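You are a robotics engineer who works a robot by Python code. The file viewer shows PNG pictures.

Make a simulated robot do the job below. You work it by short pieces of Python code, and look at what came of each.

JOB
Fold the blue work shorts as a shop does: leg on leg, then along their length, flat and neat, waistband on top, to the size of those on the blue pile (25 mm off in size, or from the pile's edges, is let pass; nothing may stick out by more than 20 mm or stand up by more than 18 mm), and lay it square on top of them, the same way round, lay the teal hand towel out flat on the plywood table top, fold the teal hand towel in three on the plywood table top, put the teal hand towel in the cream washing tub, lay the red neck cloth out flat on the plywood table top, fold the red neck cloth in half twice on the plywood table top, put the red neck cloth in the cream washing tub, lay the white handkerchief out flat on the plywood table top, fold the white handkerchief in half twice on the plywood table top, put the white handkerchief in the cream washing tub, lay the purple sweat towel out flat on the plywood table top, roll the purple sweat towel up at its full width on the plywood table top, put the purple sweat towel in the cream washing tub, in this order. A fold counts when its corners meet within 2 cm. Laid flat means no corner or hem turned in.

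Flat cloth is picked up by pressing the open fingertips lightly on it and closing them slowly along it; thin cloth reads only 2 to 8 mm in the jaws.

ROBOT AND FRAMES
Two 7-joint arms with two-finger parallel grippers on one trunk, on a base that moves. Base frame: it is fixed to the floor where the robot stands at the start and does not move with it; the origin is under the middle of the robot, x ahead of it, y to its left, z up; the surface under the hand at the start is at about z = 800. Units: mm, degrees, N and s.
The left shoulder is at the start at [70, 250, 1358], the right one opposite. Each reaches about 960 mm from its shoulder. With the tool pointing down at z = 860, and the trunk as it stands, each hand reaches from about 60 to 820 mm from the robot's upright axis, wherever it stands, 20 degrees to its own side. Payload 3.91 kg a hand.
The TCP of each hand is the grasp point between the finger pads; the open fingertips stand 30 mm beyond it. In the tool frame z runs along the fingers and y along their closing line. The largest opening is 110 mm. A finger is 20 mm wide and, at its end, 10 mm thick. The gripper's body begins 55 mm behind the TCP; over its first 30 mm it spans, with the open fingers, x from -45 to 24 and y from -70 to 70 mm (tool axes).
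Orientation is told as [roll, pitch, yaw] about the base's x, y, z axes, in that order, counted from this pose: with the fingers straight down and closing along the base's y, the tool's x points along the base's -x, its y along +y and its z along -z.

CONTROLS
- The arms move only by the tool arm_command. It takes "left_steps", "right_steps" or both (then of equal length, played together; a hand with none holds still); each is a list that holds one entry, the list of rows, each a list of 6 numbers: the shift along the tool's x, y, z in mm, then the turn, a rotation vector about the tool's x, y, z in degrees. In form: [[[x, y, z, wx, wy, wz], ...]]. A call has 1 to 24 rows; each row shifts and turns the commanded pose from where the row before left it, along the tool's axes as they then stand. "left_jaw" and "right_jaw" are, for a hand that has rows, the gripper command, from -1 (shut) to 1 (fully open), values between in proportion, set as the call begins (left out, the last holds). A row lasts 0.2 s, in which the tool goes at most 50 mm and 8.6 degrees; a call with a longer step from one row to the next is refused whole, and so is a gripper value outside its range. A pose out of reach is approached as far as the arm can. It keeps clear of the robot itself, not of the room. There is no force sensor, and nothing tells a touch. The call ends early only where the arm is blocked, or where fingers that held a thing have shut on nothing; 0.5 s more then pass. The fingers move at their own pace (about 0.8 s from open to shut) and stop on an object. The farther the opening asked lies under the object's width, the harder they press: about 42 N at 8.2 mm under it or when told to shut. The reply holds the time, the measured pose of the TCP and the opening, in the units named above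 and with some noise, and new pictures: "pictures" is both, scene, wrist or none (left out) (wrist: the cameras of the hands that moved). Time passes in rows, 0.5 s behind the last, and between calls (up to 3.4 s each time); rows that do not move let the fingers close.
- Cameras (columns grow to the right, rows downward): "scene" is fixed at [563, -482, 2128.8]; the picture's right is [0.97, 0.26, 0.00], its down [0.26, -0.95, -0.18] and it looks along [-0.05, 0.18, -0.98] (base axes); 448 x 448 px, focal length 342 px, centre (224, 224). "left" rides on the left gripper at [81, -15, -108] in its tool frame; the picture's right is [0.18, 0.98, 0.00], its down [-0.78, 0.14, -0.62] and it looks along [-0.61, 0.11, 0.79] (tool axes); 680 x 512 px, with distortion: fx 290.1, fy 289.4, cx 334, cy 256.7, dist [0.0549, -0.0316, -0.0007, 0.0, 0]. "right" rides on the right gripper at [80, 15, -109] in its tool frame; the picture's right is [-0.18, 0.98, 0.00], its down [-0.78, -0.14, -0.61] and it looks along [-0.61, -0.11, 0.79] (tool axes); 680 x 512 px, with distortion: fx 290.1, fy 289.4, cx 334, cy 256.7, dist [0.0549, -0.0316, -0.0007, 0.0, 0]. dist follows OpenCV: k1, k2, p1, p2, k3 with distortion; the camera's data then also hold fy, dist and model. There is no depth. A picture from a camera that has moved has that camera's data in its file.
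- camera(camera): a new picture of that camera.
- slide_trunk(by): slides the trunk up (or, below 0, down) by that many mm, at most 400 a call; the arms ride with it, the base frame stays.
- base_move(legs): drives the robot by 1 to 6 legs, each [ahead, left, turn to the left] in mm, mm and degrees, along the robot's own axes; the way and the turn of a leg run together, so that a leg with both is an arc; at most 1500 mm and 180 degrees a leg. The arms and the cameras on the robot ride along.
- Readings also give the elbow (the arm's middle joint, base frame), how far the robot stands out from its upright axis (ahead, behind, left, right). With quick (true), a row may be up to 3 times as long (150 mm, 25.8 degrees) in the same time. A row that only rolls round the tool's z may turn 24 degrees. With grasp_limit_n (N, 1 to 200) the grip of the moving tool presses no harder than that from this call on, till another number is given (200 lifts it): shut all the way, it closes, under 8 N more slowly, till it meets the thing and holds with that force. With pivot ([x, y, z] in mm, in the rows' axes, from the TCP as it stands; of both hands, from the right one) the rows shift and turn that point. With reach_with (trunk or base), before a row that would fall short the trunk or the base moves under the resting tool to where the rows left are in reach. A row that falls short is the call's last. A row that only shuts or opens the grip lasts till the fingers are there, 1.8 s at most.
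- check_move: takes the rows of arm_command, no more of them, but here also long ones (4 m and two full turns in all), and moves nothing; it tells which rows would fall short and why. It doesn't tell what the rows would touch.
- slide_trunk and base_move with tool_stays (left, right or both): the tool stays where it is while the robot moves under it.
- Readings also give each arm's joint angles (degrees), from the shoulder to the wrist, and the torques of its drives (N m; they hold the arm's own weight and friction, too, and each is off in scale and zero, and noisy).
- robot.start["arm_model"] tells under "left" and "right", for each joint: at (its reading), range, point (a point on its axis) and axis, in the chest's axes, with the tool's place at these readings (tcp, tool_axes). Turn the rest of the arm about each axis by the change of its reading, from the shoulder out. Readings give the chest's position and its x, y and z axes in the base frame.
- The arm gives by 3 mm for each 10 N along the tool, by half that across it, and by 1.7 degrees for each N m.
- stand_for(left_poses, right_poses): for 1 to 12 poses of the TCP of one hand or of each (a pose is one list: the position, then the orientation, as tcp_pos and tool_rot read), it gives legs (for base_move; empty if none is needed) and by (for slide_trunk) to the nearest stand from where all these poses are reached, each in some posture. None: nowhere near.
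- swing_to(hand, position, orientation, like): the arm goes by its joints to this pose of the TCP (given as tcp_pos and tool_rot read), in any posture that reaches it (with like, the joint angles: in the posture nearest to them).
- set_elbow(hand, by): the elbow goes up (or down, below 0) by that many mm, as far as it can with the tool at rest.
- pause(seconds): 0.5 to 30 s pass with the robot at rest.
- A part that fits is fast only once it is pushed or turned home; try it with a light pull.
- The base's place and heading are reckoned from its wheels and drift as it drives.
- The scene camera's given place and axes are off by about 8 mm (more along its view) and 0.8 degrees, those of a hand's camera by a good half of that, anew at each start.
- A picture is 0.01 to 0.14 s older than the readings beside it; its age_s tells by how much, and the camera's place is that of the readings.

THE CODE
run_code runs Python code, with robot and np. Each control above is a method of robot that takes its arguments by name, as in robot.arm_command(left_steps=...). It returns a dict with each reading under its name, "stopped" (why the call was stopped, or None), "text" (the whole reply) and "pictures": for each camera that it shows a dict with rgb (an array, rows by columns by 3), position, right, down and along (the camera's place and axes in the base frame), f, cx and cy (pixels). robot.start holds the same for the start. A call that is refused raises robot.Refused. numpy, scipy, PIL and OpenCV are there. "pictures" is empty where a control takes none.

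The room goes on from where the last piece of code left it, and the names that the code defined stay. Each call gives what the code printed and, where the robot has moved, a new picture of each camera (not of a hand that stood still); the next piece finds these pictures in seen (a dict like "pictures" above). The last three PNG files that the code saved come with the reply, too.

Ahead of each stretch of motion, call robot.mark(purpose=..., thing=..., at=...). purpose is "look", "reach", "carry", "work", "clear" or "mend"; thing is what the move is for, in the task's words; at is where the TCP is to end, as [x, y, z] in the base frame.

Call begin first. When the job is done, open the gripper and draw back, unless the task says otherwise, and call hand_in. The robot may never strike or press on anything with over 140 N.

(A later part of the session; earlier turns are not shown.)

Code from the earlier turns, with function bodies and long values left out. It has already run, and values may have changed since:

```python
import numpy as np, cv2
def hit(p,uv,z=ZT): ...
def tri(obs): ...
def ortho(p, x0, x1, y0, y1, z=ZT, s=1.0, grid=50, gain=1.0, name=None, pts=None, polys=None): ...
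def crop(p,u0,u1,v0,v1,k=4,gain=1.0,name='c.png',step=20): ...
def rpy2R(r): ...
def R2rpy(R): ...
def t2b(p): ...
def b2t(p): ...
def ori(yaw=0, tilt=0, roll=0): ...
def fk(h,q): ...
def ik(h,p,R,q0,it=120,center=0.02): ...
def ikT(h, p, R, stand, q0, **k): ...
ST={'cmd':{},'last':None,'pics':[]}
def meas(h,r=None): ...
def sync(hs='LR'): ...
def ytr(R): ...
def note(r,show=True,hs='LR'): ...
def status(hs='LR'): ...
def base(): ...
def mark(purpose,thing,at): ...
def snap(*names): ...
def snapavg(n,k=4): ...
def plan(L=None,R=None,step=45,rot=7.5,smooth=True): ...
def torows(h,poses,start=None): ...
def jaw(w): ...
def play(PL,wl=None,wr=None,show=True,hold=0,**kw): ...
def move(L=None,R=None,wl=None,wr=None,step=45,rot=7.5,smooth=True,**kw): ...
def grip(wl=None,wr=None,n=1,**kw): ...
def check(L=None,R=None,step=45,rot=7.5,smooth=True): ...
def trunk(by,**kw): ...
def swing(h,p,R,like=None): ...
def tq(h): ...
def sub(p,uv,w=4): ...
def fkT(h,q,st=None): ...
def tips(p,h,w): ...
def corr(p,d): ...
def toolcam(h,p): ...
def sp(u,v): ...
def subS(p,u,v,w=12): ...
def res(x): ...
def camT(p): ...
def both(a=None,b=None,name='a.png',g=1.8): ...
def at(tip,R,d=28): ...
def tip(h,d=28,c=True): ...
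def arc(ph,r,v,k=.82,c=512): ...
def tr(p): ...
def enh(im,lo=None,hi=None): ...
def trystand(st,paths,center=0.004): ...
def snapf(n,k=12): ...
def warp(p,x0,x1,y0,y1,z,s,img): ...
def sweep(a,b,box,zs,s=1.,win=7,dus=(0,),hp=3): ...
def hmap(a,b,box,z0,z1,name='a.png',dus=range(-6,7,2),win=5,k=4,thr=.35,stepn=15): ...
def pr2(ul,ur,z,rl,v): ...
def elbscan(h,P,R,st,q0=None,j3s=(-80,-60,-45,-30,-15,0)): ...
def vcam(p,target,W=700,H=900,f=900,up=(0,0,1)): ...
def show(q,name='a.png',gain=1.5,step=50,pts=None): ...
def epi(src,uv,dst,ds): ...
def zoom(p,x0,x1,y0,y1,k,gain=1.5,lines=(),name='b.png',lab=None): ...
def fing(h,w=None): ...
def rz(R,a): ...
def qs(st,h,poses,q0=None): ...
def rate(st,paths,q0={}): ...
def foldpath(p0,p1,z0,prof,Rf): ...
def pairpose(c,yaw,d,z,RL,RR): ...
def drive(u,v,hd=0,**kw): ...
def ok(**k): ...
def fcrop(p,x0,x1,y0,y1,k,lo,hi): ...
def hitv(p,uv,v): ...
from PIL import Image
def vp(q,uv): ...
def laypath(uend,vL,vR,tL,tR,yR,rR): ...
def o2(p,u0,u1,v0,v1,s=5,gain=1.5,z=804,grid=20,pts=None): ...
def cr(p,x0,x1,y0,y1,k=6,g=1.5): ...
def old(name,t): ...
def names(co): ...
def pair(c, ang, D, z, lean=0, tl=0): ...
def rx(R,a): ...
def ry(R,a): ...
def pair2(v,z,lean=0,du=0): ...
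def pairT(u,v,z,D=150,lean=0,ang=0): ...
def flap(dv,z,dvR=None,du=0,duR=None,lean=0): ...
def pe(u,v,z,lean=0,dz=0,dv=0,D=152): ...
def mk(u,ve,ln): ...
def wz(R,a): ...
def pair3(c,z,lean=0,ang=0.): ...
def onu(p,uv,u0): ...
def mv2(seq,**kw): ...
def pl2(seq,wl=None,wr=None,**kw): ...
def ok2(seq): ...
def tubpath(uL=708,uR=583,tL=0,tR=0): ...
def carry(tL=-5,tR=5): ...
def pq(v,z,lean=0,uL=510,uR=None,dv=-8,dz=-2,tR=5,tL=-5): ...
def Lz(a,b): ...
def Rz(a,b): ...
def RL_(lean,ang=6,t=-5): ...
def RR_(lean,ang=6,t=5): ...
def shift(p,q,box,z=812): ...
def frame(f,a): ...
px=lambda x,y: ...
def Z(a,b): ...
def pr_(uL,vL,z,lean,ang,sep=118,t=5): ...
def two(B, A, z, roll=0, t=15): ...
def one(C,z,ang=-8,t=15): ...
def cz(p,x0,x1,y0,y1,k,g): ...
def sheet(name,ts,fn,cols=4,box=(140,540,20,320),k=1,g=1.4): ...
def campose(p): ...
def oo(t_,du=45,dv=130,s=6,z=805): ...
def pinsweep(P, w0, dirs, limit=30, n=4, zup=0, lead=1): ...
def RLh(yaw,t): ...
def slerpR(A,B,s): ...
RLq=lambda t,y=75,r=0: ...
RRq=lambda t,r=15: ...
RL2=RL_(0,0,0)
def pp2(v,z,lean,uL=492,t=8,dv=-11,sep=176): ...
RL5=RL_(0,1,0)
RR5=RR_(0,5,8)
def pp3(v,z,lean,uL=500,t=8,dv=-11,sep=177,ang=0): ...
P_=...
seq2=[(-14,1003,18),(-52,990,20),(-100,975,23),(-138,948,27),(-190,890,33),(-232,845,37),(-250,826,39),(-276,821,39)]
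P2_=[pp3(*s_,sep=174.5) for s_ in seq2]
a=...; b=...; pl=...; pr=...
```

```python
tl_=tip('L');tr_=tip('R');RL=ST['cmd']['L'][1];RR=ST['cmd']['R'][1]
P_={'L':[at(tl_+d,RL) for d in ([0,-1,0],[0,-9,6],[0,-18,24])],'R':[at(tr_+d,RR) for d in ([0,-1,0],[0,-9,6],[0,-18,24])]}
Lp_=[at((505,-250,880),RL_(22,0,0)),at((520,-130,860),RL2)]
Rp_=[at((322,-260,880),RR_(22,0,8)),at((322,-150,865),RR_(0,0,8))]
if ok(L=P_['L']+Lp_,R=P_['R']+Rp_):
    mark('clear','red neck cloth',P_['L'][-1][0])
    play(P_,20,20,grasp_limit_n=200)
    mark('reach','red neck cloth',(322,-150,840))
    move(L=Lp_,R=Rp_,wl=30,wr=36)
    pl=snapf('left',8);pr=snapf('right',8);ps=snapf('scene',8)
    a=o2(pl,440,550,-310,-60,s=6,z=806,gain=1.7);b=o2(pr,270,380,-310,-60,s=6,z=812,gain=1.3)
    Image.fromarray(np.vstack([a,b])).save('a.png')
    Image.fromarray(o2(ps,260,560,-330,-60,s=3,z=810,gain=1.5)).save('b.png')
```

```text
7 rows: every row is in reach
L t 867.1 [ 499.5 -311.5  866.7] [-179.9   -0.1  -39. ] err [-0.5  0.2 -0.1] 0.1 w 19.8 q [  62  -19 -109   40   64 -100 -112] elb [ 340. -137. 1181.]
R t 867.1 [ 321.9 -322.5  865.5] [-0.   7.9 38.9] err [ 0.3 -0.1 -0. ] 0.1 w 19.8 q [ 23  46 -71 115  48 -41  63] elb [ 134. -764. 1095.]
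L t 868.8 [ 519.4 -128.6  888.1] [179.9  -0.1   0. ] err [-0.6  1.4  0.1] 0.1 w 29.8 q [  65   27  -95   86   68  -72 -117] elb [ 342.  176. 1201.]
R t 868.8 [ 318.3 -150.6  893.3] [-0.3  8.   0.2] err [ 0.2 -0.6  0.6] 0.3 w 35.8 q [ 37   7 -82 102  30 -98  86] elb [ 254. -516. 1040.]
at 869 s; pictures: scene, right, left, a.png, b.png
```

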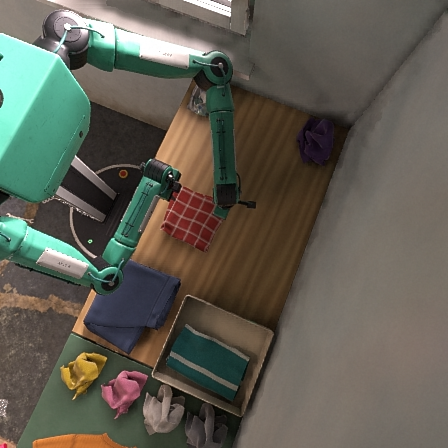

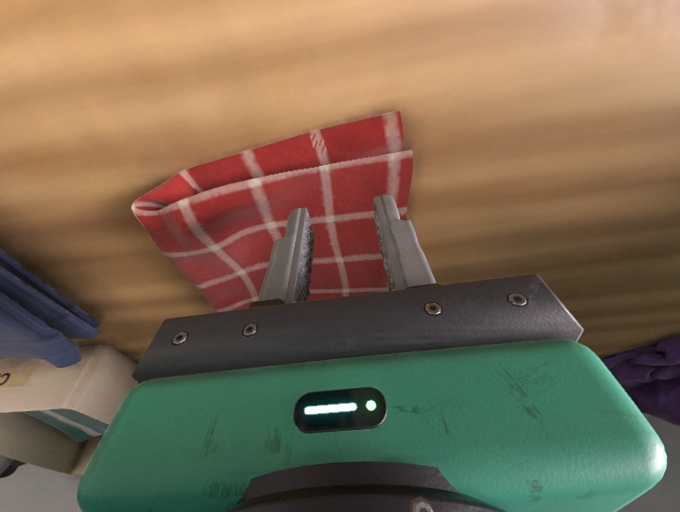

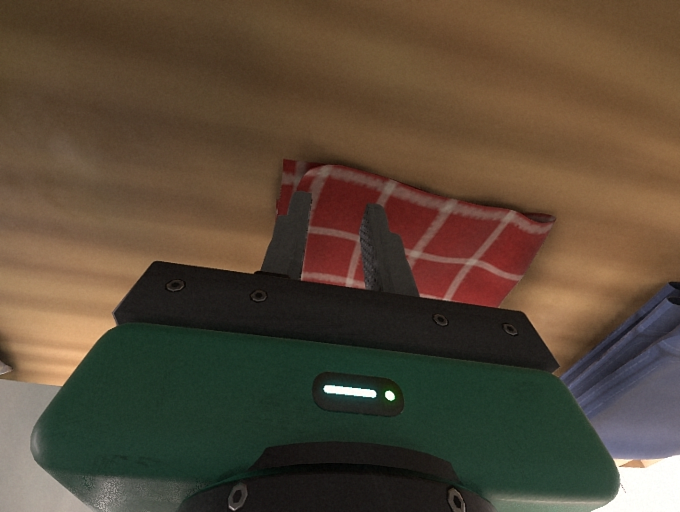

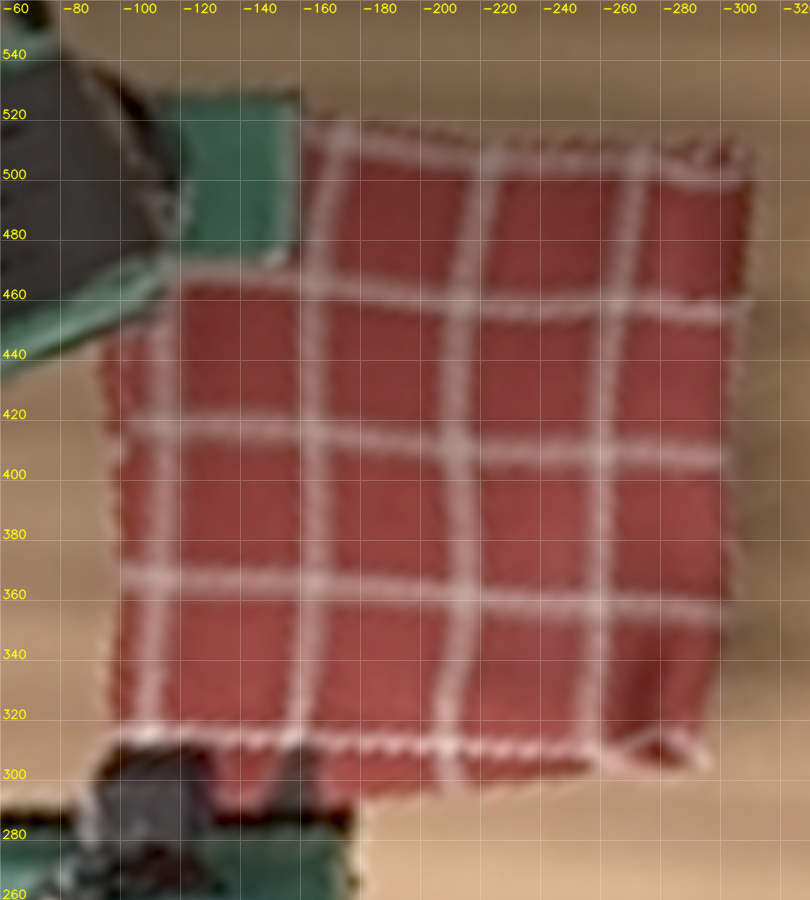

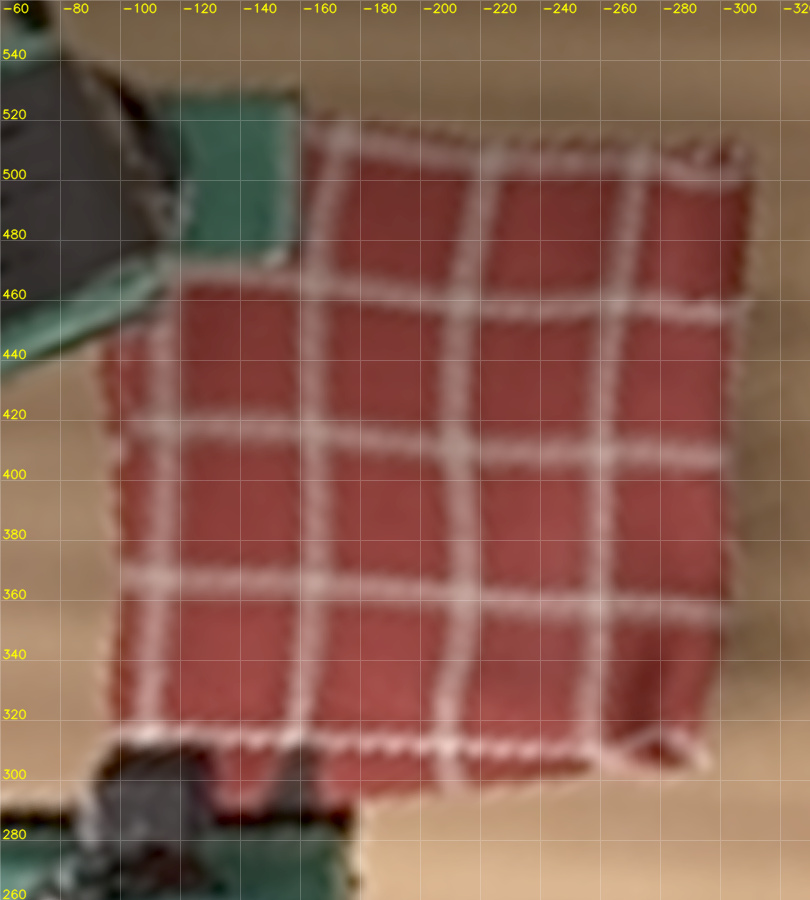

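```python
def O2(*a,**k):
    k.setdefault('z',805);ortho(*a[:5],z=k['z'],s=k.get('s',5),gain=k.get('gain',1.5),grid=k.get('grid',20),name='/tmp/_o.png',pts=k.get('pts'));return np.array(Image.open('/tmp/_o.png').convert('RGB'))
def sv(a,n='a.png'): Image.fromarray(a).save(n)
a=O2(pl,450,550,-310,-60,s=6,z=806,gain=1.7);b=O2(pr,270,380,-310,-60,s=6,z=812,gain=1.3)
sv(np.vstack([a,b]))
p865=old('right',865)
print(tri([(pr,(412,150)),(p865,(502,92))]),tri([(pr,(400,111)),(p865,(503,48))]))
sv(np.hstack([cr(pr,340,440,95,195,8,1.3),cr(p865,440,540,30,130,8,1.3)]),'b.png')
```

```text
(array([324.8, -98.6, 801.5]), [1.9, 1.9]) (array([ 295.4, -106.1,  799.7]), [0.7, 0.7])
at 869 s; pictures: _o.png, a.png, b.png
```

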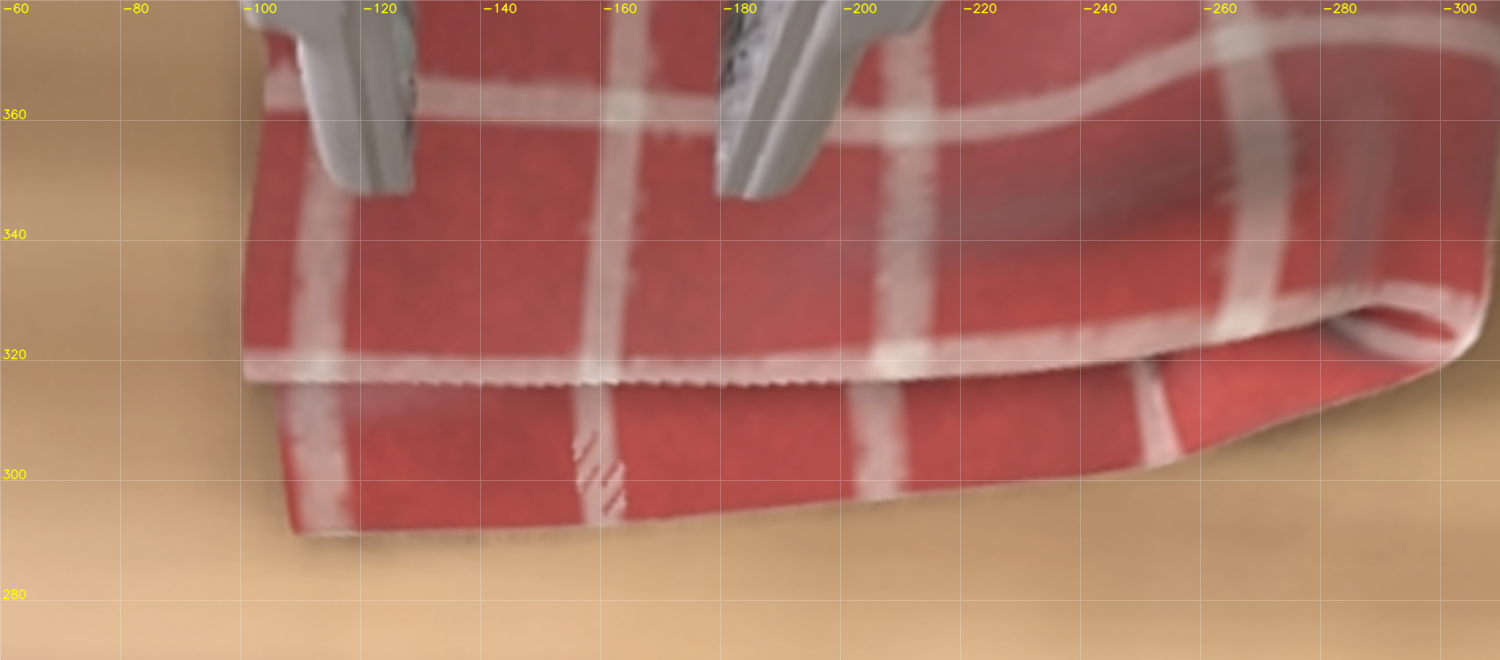

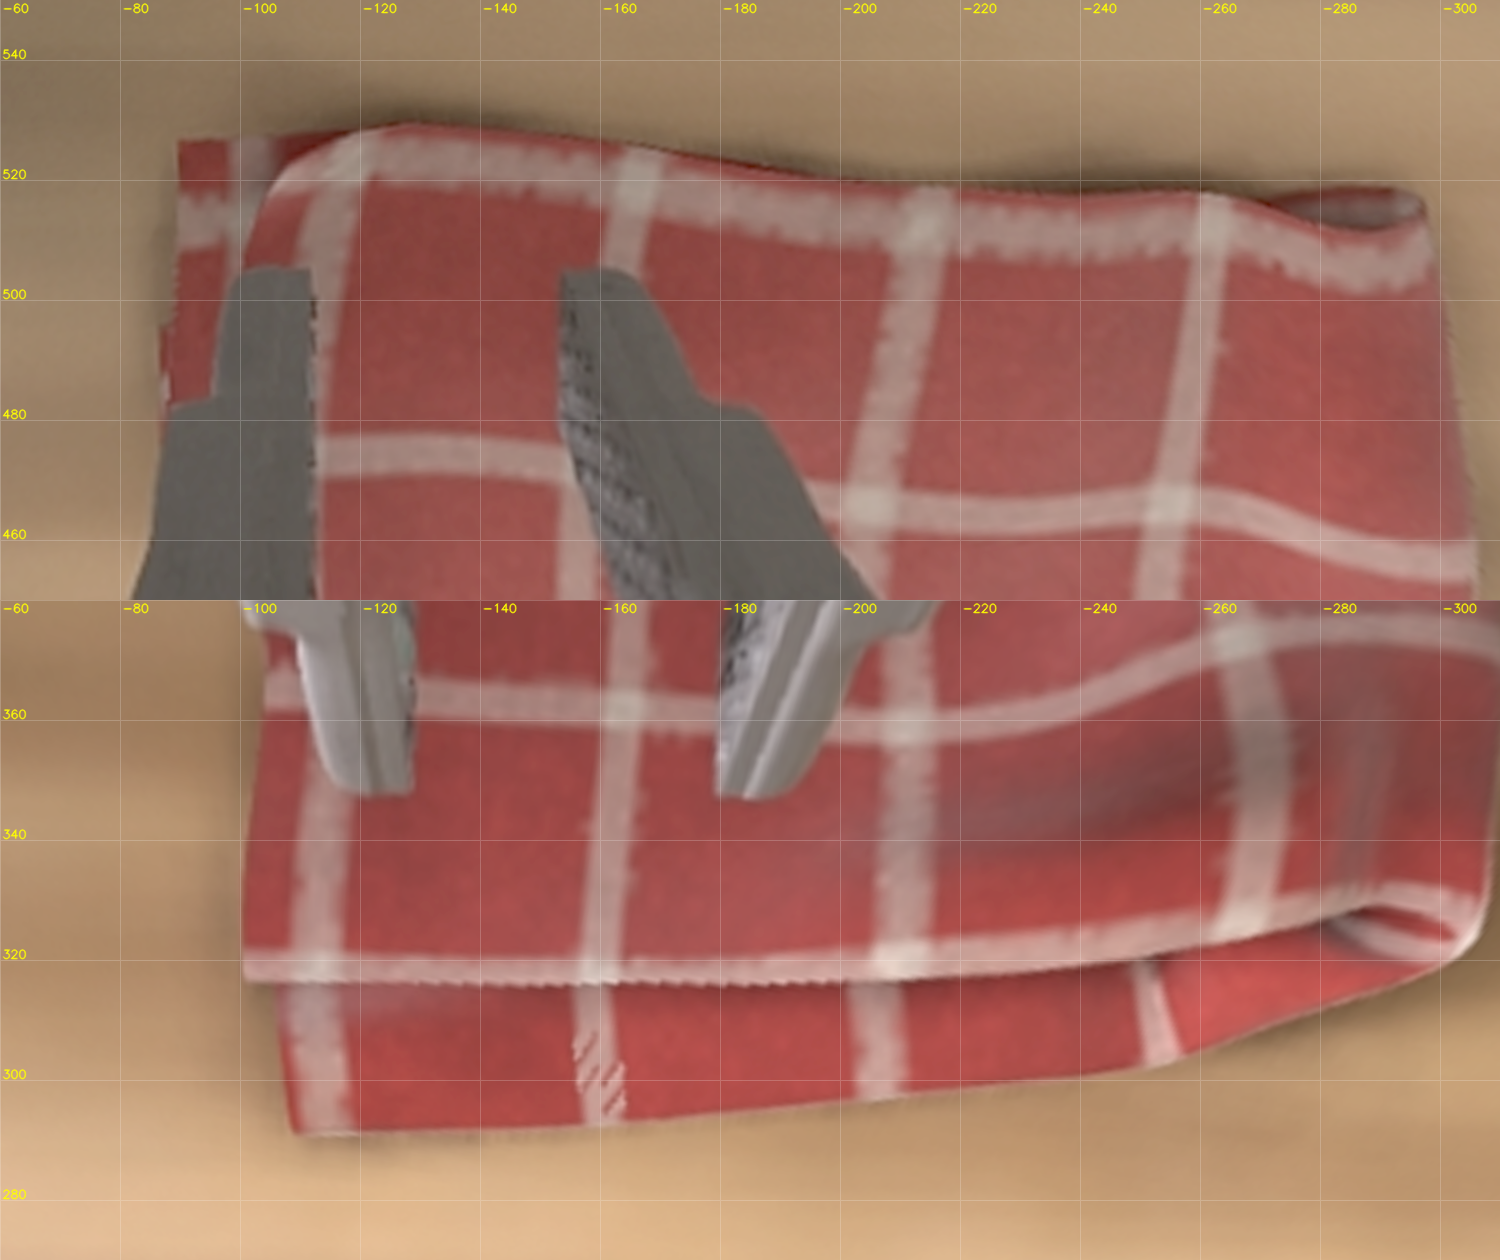

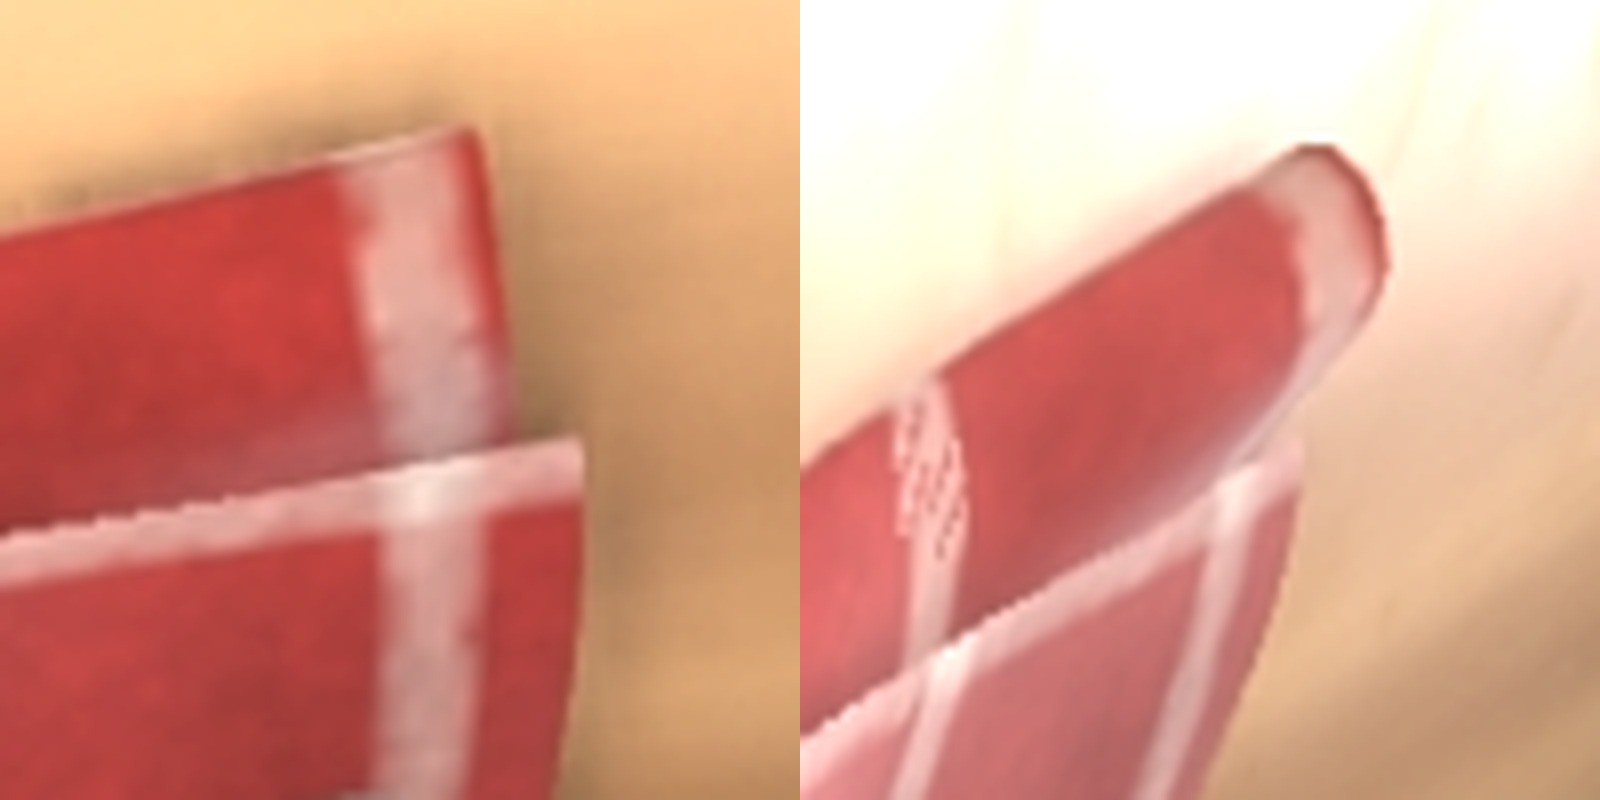

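```python
RR6=RR_(0,0,5)
cR=(326.5,-134,807.2)
PS=pinsweep({'R':(cR,RR6)},36,{'R':(0,-1)},n=3)
Lv=at((512,-135,868),RL2)
if ok(R=[at((326.5,-134,830),RR6),at(cR,RR6)]+PS['R']):
    mark('work','red neck cloth',(295,-151,845))
    move(R=[at((326,-136,832),RR6),at(cR,RR6)],step=18)
    play(PS,None,0,hold=2,grasp_limit_n=30)
    pr=snapf('right',6)
    sv(cr(pr,200,460,100,280,5,1.3))
```

```text
2 rows: every row is in reach
R t 870.7 [ 325.1 -133.8  835.6] [-0.   5.1 -0.2] err [1.1 0.2 0.5] 0.2 w 35.8 q [ 34   4 -82  91  29 -91  82] elb [ 240. -499. 1030.]
R t 872.0 [ 325.5 -150.7  835.3] [-0.   5.  -0.3] err [1.4 0.3 0.2] 0.3 w 0.0 q [ 35   6 -82  93  30 -91  82] elb [ 242. -516. 1033.]
at 872 s; pictures: scene, right, a.png
```

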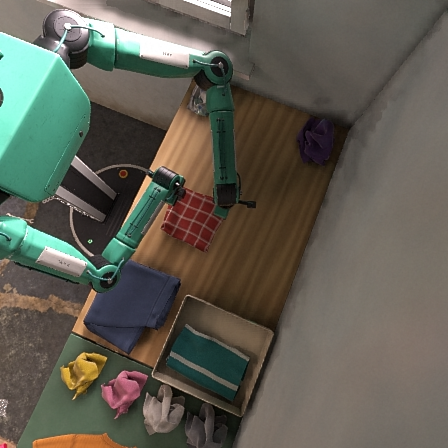

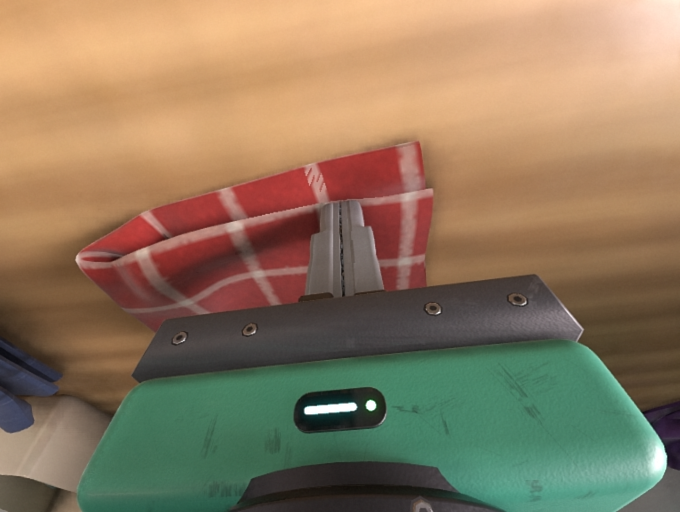

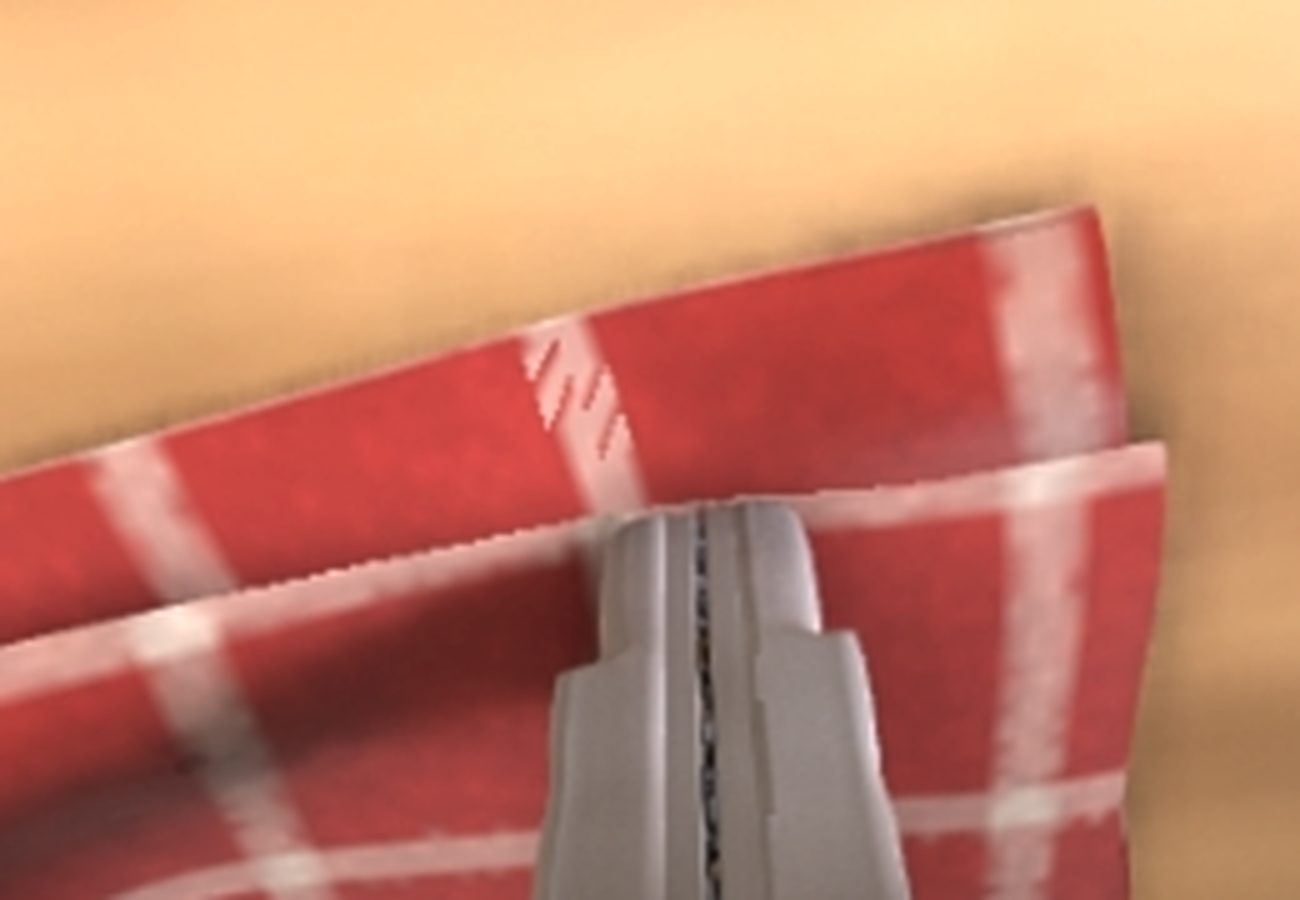

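```python
RR7=ry(ori(90,0,0),3)
Rp_=[at((327,-150,828),RR6),at((327,-138,838),ori(45,2,0)),at((326.5,-128,824),RR7)]
if ok(R=Rp_+[at((326.5,-128,805.2),RR7),at((338,-128,805),RR7),at((305,-128,825),RR7)]):
    move(R=Rp_,wr=26,rot=8.4,grasp_limit_n=200)
    pr=snapf('right',6)
    sv(O2(pr,270,380,-200,-70,s=8,z=810,gain=1.3))
```

```text
15 rows: every row is in reach
R t 874.9 [ 329.2 -127.9  852. ] [89.9 -0.   2.8] err [1.2 0.1 0. ] 0.2 w 25.9 q [ 52   3 -97  89  54 -82   1] elb [ 324. -494. 1109.]
at 875 s; pictures: scene, right, _o.png, a.png
```

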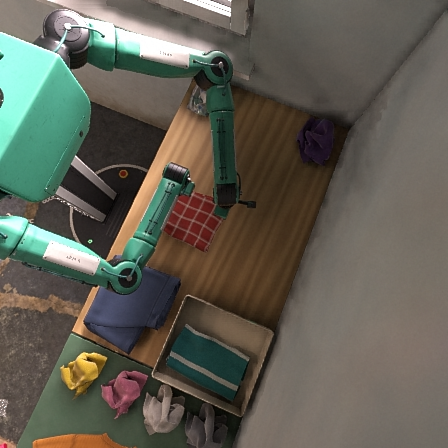

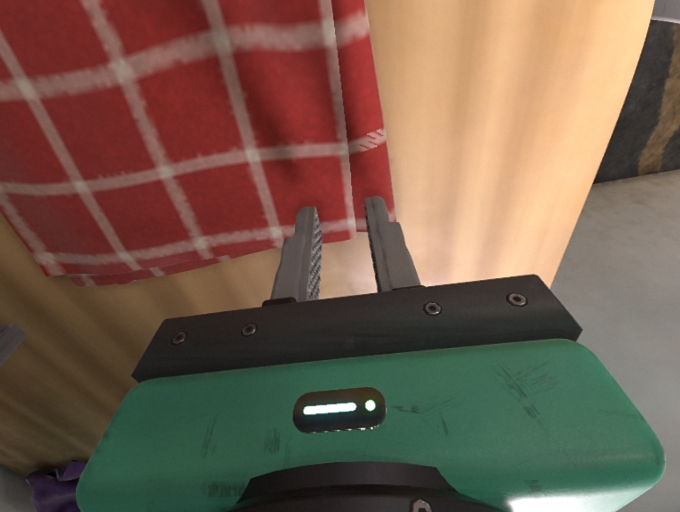

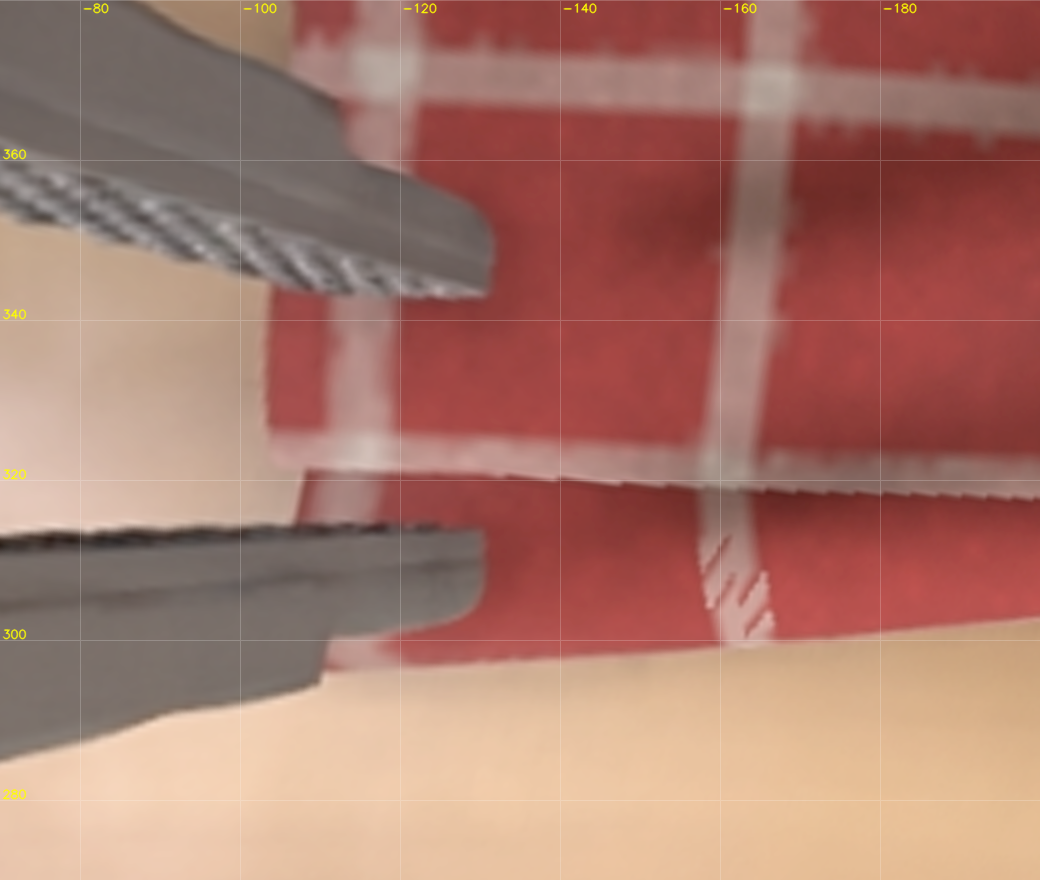

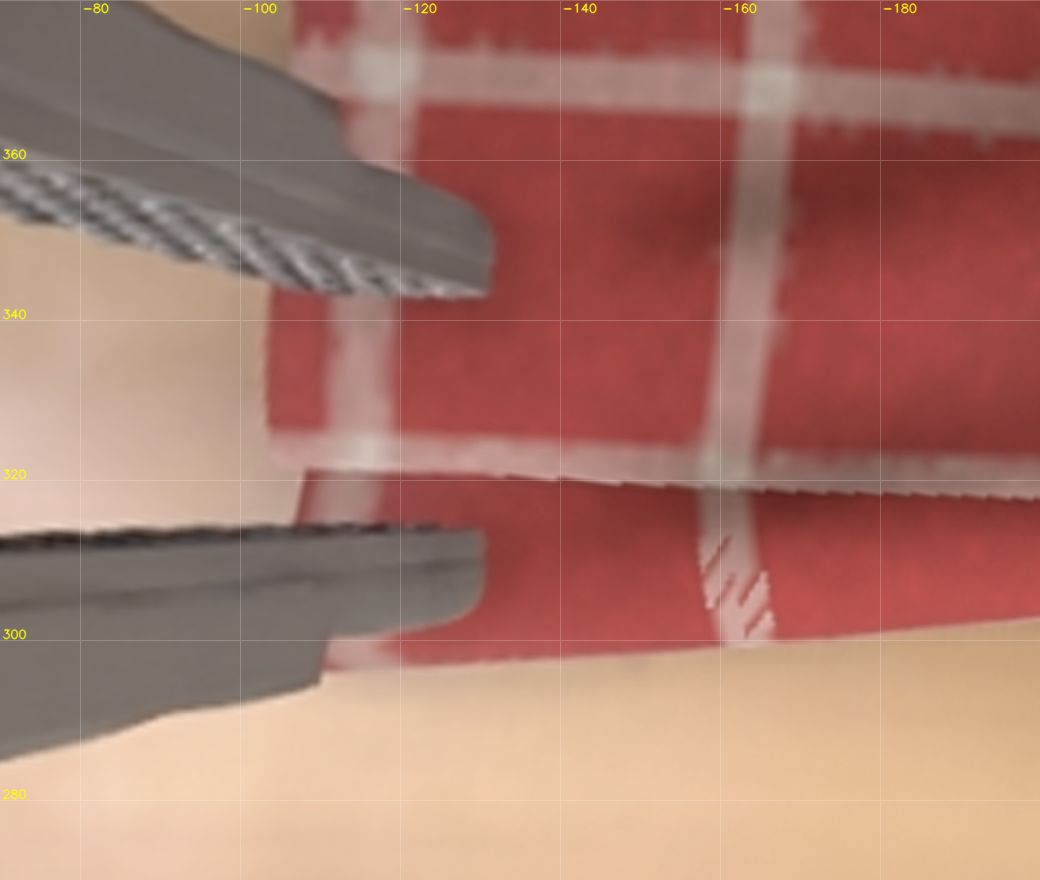

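```python
import inspect
status()
```

```text
L t 874.9 [ 519.5 -127.5  887.8] [-180.    -0.1   -0.1] err [-0.5  2.5 -0.2] 0.1 w 29.8 q [  64   27  -95   86   67  -72 -117] elb [ 342.  176. 1202.]
R t 874.9 [ 329.2 -127.9  852. ] [89.9 -0.   2.8] err [1.2 0.1 0. ] 0.2 w 25.9 q [ 52   3 -97  89  54 -82   1] elb [ 324. -494. 1109.]
at 875 s; pictures: none, as the robot has not moved
```

```python
pR=snapf('right',8);pL=snapf('left',8);pS=snapf('scene',8)
sv(pR['rgb'],'a');sv(pL['rgb'],'b')
sv(O2(pS,240,600,-360,-20,s=2.5,z=806,gain=1.3,grid=50),'c')
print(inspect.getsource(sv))
print(tip('R'),tip('L'),tip('R',c=False))
```

```text
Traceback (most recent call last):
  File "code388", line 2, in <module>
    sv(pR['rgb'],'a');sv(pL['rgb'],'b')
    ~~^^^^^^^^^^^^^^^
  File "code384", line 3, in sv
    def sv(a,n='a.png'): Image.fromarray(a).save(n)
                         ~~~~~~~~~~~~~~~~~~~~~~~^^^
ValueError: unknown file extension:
at 875 s; pictures: none, as the robot has not moved
```

```python
sv(pR['rgb'],'a.png');sv(pL['rgb'],'b.png')
sv(O2(pS,240,600,-360,-20,s=2.5,z=806,gain=1.3,grid=50),'c.png')
print(tip('R'),tip('L'),tip('R',c=False))
```

```text
[ 326.5 -128.   824. ] [ 520. -130.  860.] [ 327.8 -127.9  824. ]
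at 875 s; pictures: b.png, _o.png, c.png
```

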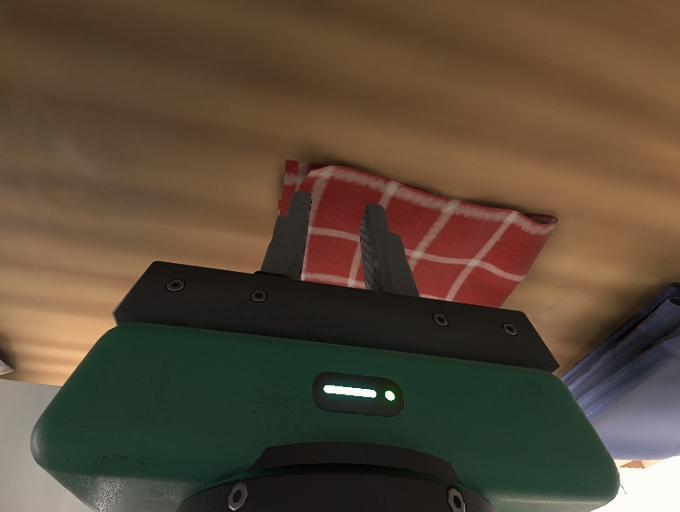

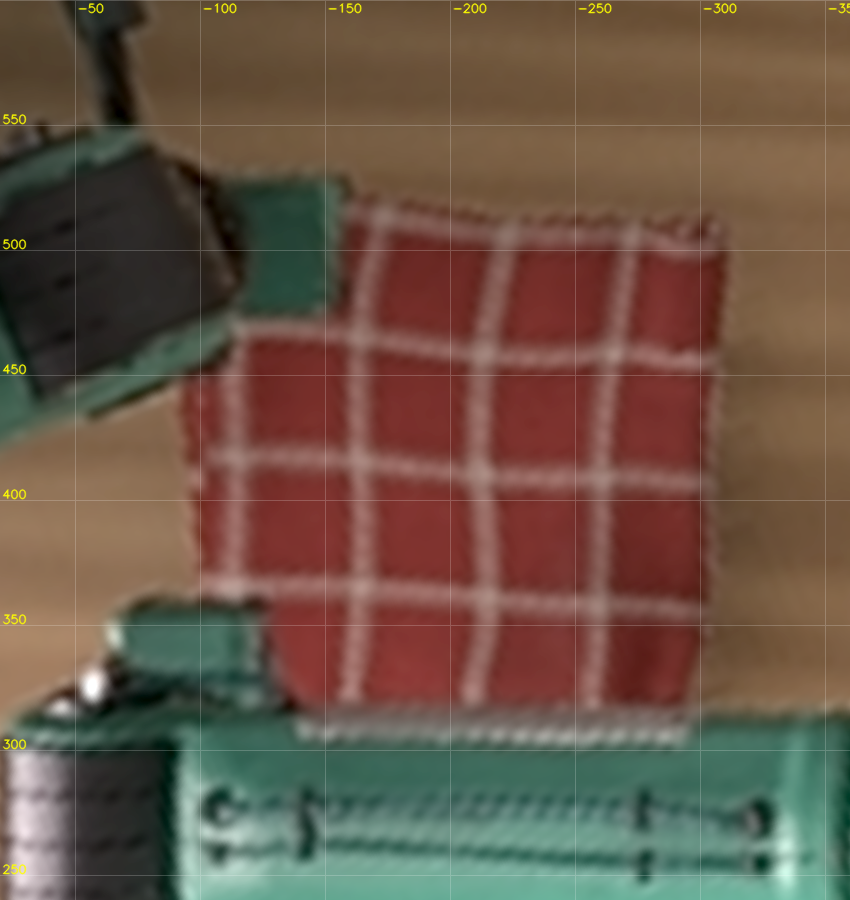

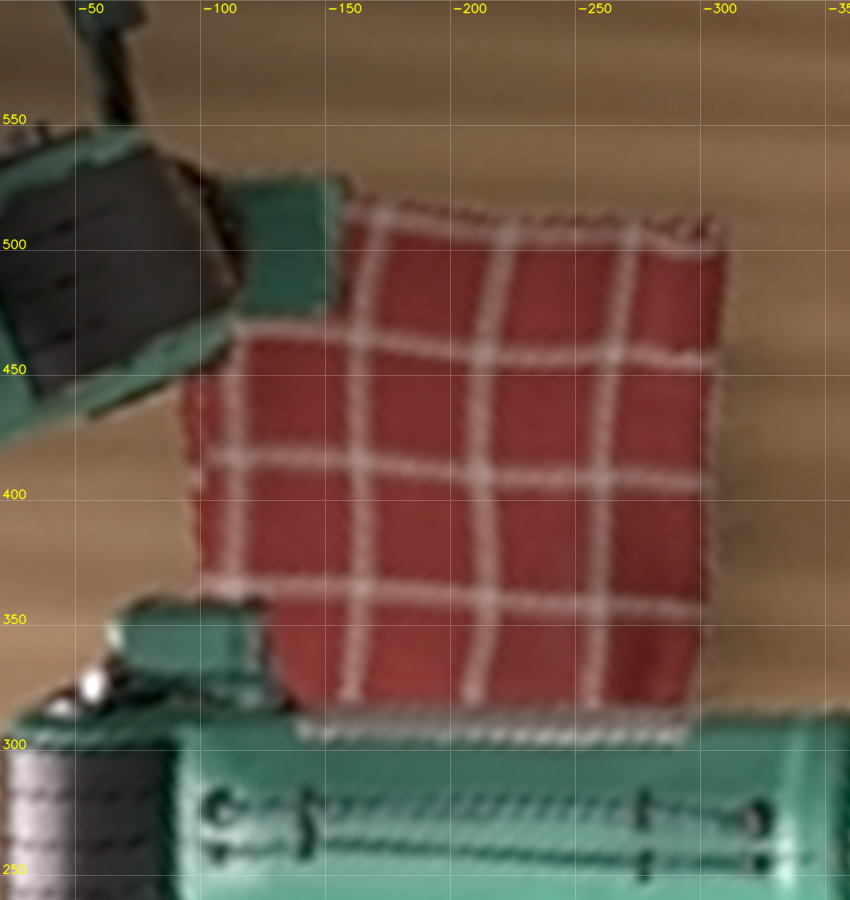

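```python
sv(pR['rgb'],'a.png');sv(cr(pR,220,480,110,300,4,1.5),'b.png')
print(np.round(RR7,3))
```

```text
[[-0.  -1.  -0.1]
 [-1.   0.   0. ]
 [ 0.   0.1 -1. ]]
at 875 s; pictures: a.png, b.png
```

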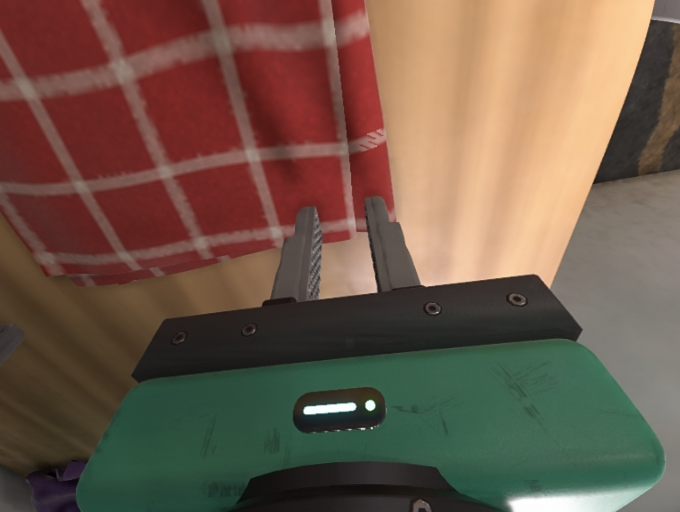

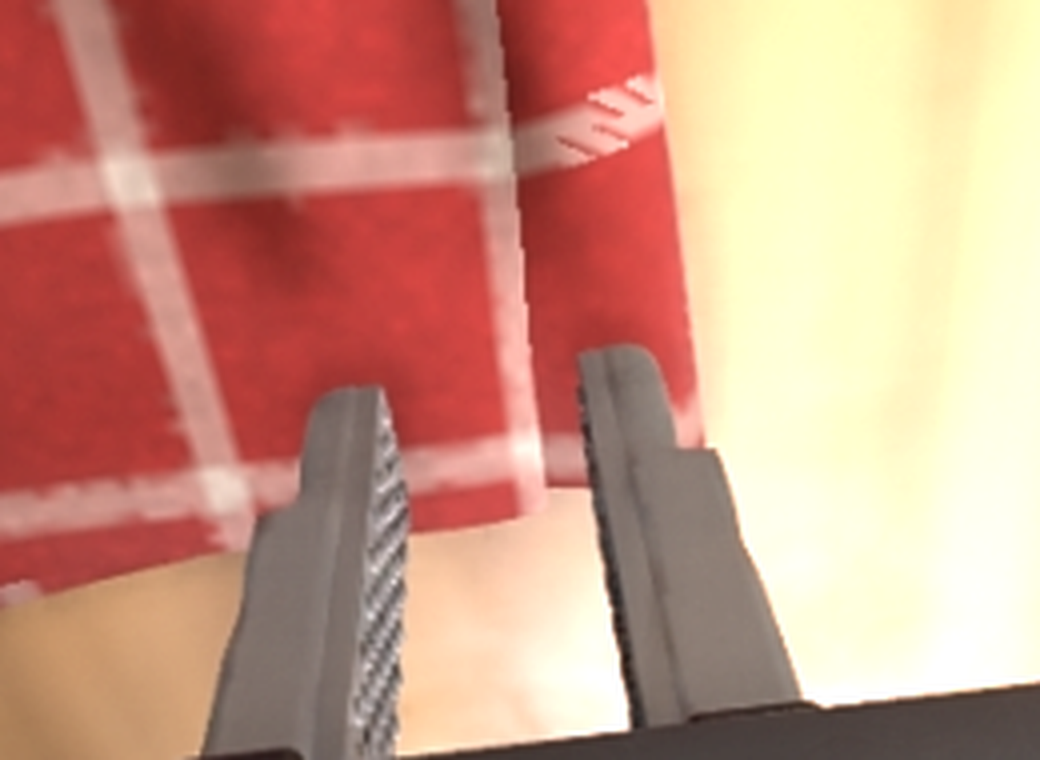

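```python
c=np.array([328.5,-128,805.2])
P=[at(c+[0,0,8],RR7),at(c,RR7)]
if ok(R=P):
    mark('mend','red neck cloth: top pair crease',P[-1][0])
    play({'R':P},None,None,hold=1)
pR=snapf('right',8)
sv(cr(pR,220,480,110,300,4,1.3),'b.png')
print(tip('R',c=False))
```

```text
1 rows: every row is in reach
R t 875.7 [ 331.6 -127.5  834.2] [89.9 -0.1  2.8] err [1.6 0.5 1. ] 0.2 w 25.9 q [ 50   3 -98  86  53 -80  -1] elb [ 320. -491. 1103.]
[ 330.2 -127.6  806.2]
at 876 s; pictures: scene, right, b.png
```

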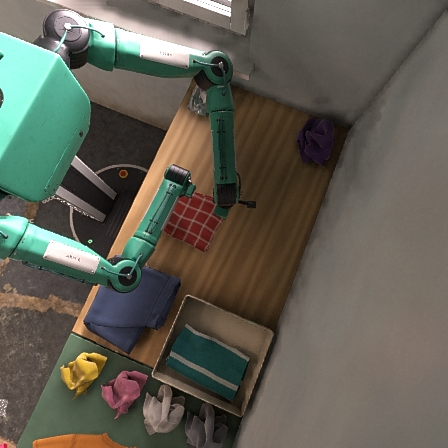

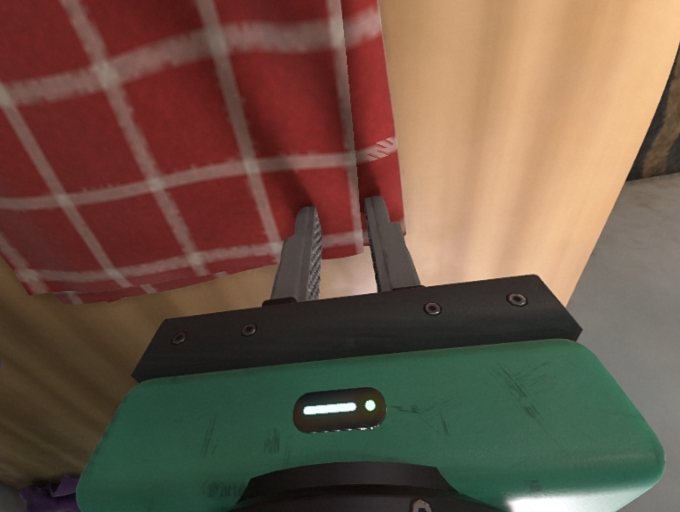

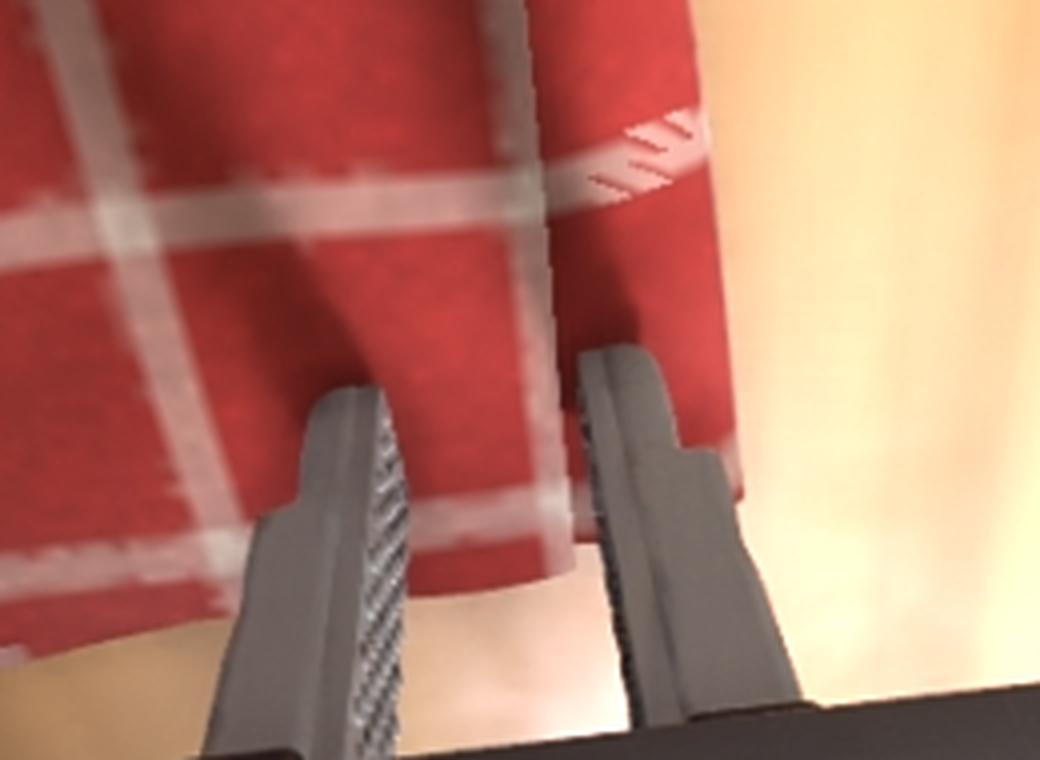

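```python
PS=pinsweep({'R':(c,RR7)},26,{'R':(1,0)},n=3)
if ok(R=PS['R']):
    play(PS,None,0,hold=2,grasp_limit_n=30)
p1=snapf('right',6)
c2=tip('R')
P=[at(c2+[-1,0,6],RR7),at(c2+[-3,0,14],RR7)]
if meas('R') and ok(R=P):
    play({'R':P},None,None,hold=1)
pR=snapf('right',8);pL=snapf('left',8)
sv(np.vstack([cr(p1,220,480,110,300,3,1.3),cr(pR,220,480,110,300,3,1.3)]),'b.png')
sv(cr(pL,240,580,130,320,3,1.6),'c.png')
print(tip('R',c=False))
```

```text
1 rows: every row is in reach
R t 876.7 [ 343.5 -128.   833.4] [90.  -0.1  2.9] err [1.6 0.  0.2] 0.1 w 0.0 q [ 51   3 -97  85  54 -80  -2] elb [ 322. -489. 1106.]
1 rows: every row is in reach
R t 877.5 [ 340.3 -128.7  847. ] [90.  -0.2  2.9] err [ 1.3 -0.7 -0.2] 0.2 w 0.0 q [ 52   3 -97  87  54 -81  -1] elb [ 325. -492. 1109.]
[ 338.9 -128.8  819. ]
at 877 s; pictures: scene, right, b.png, c.png
```

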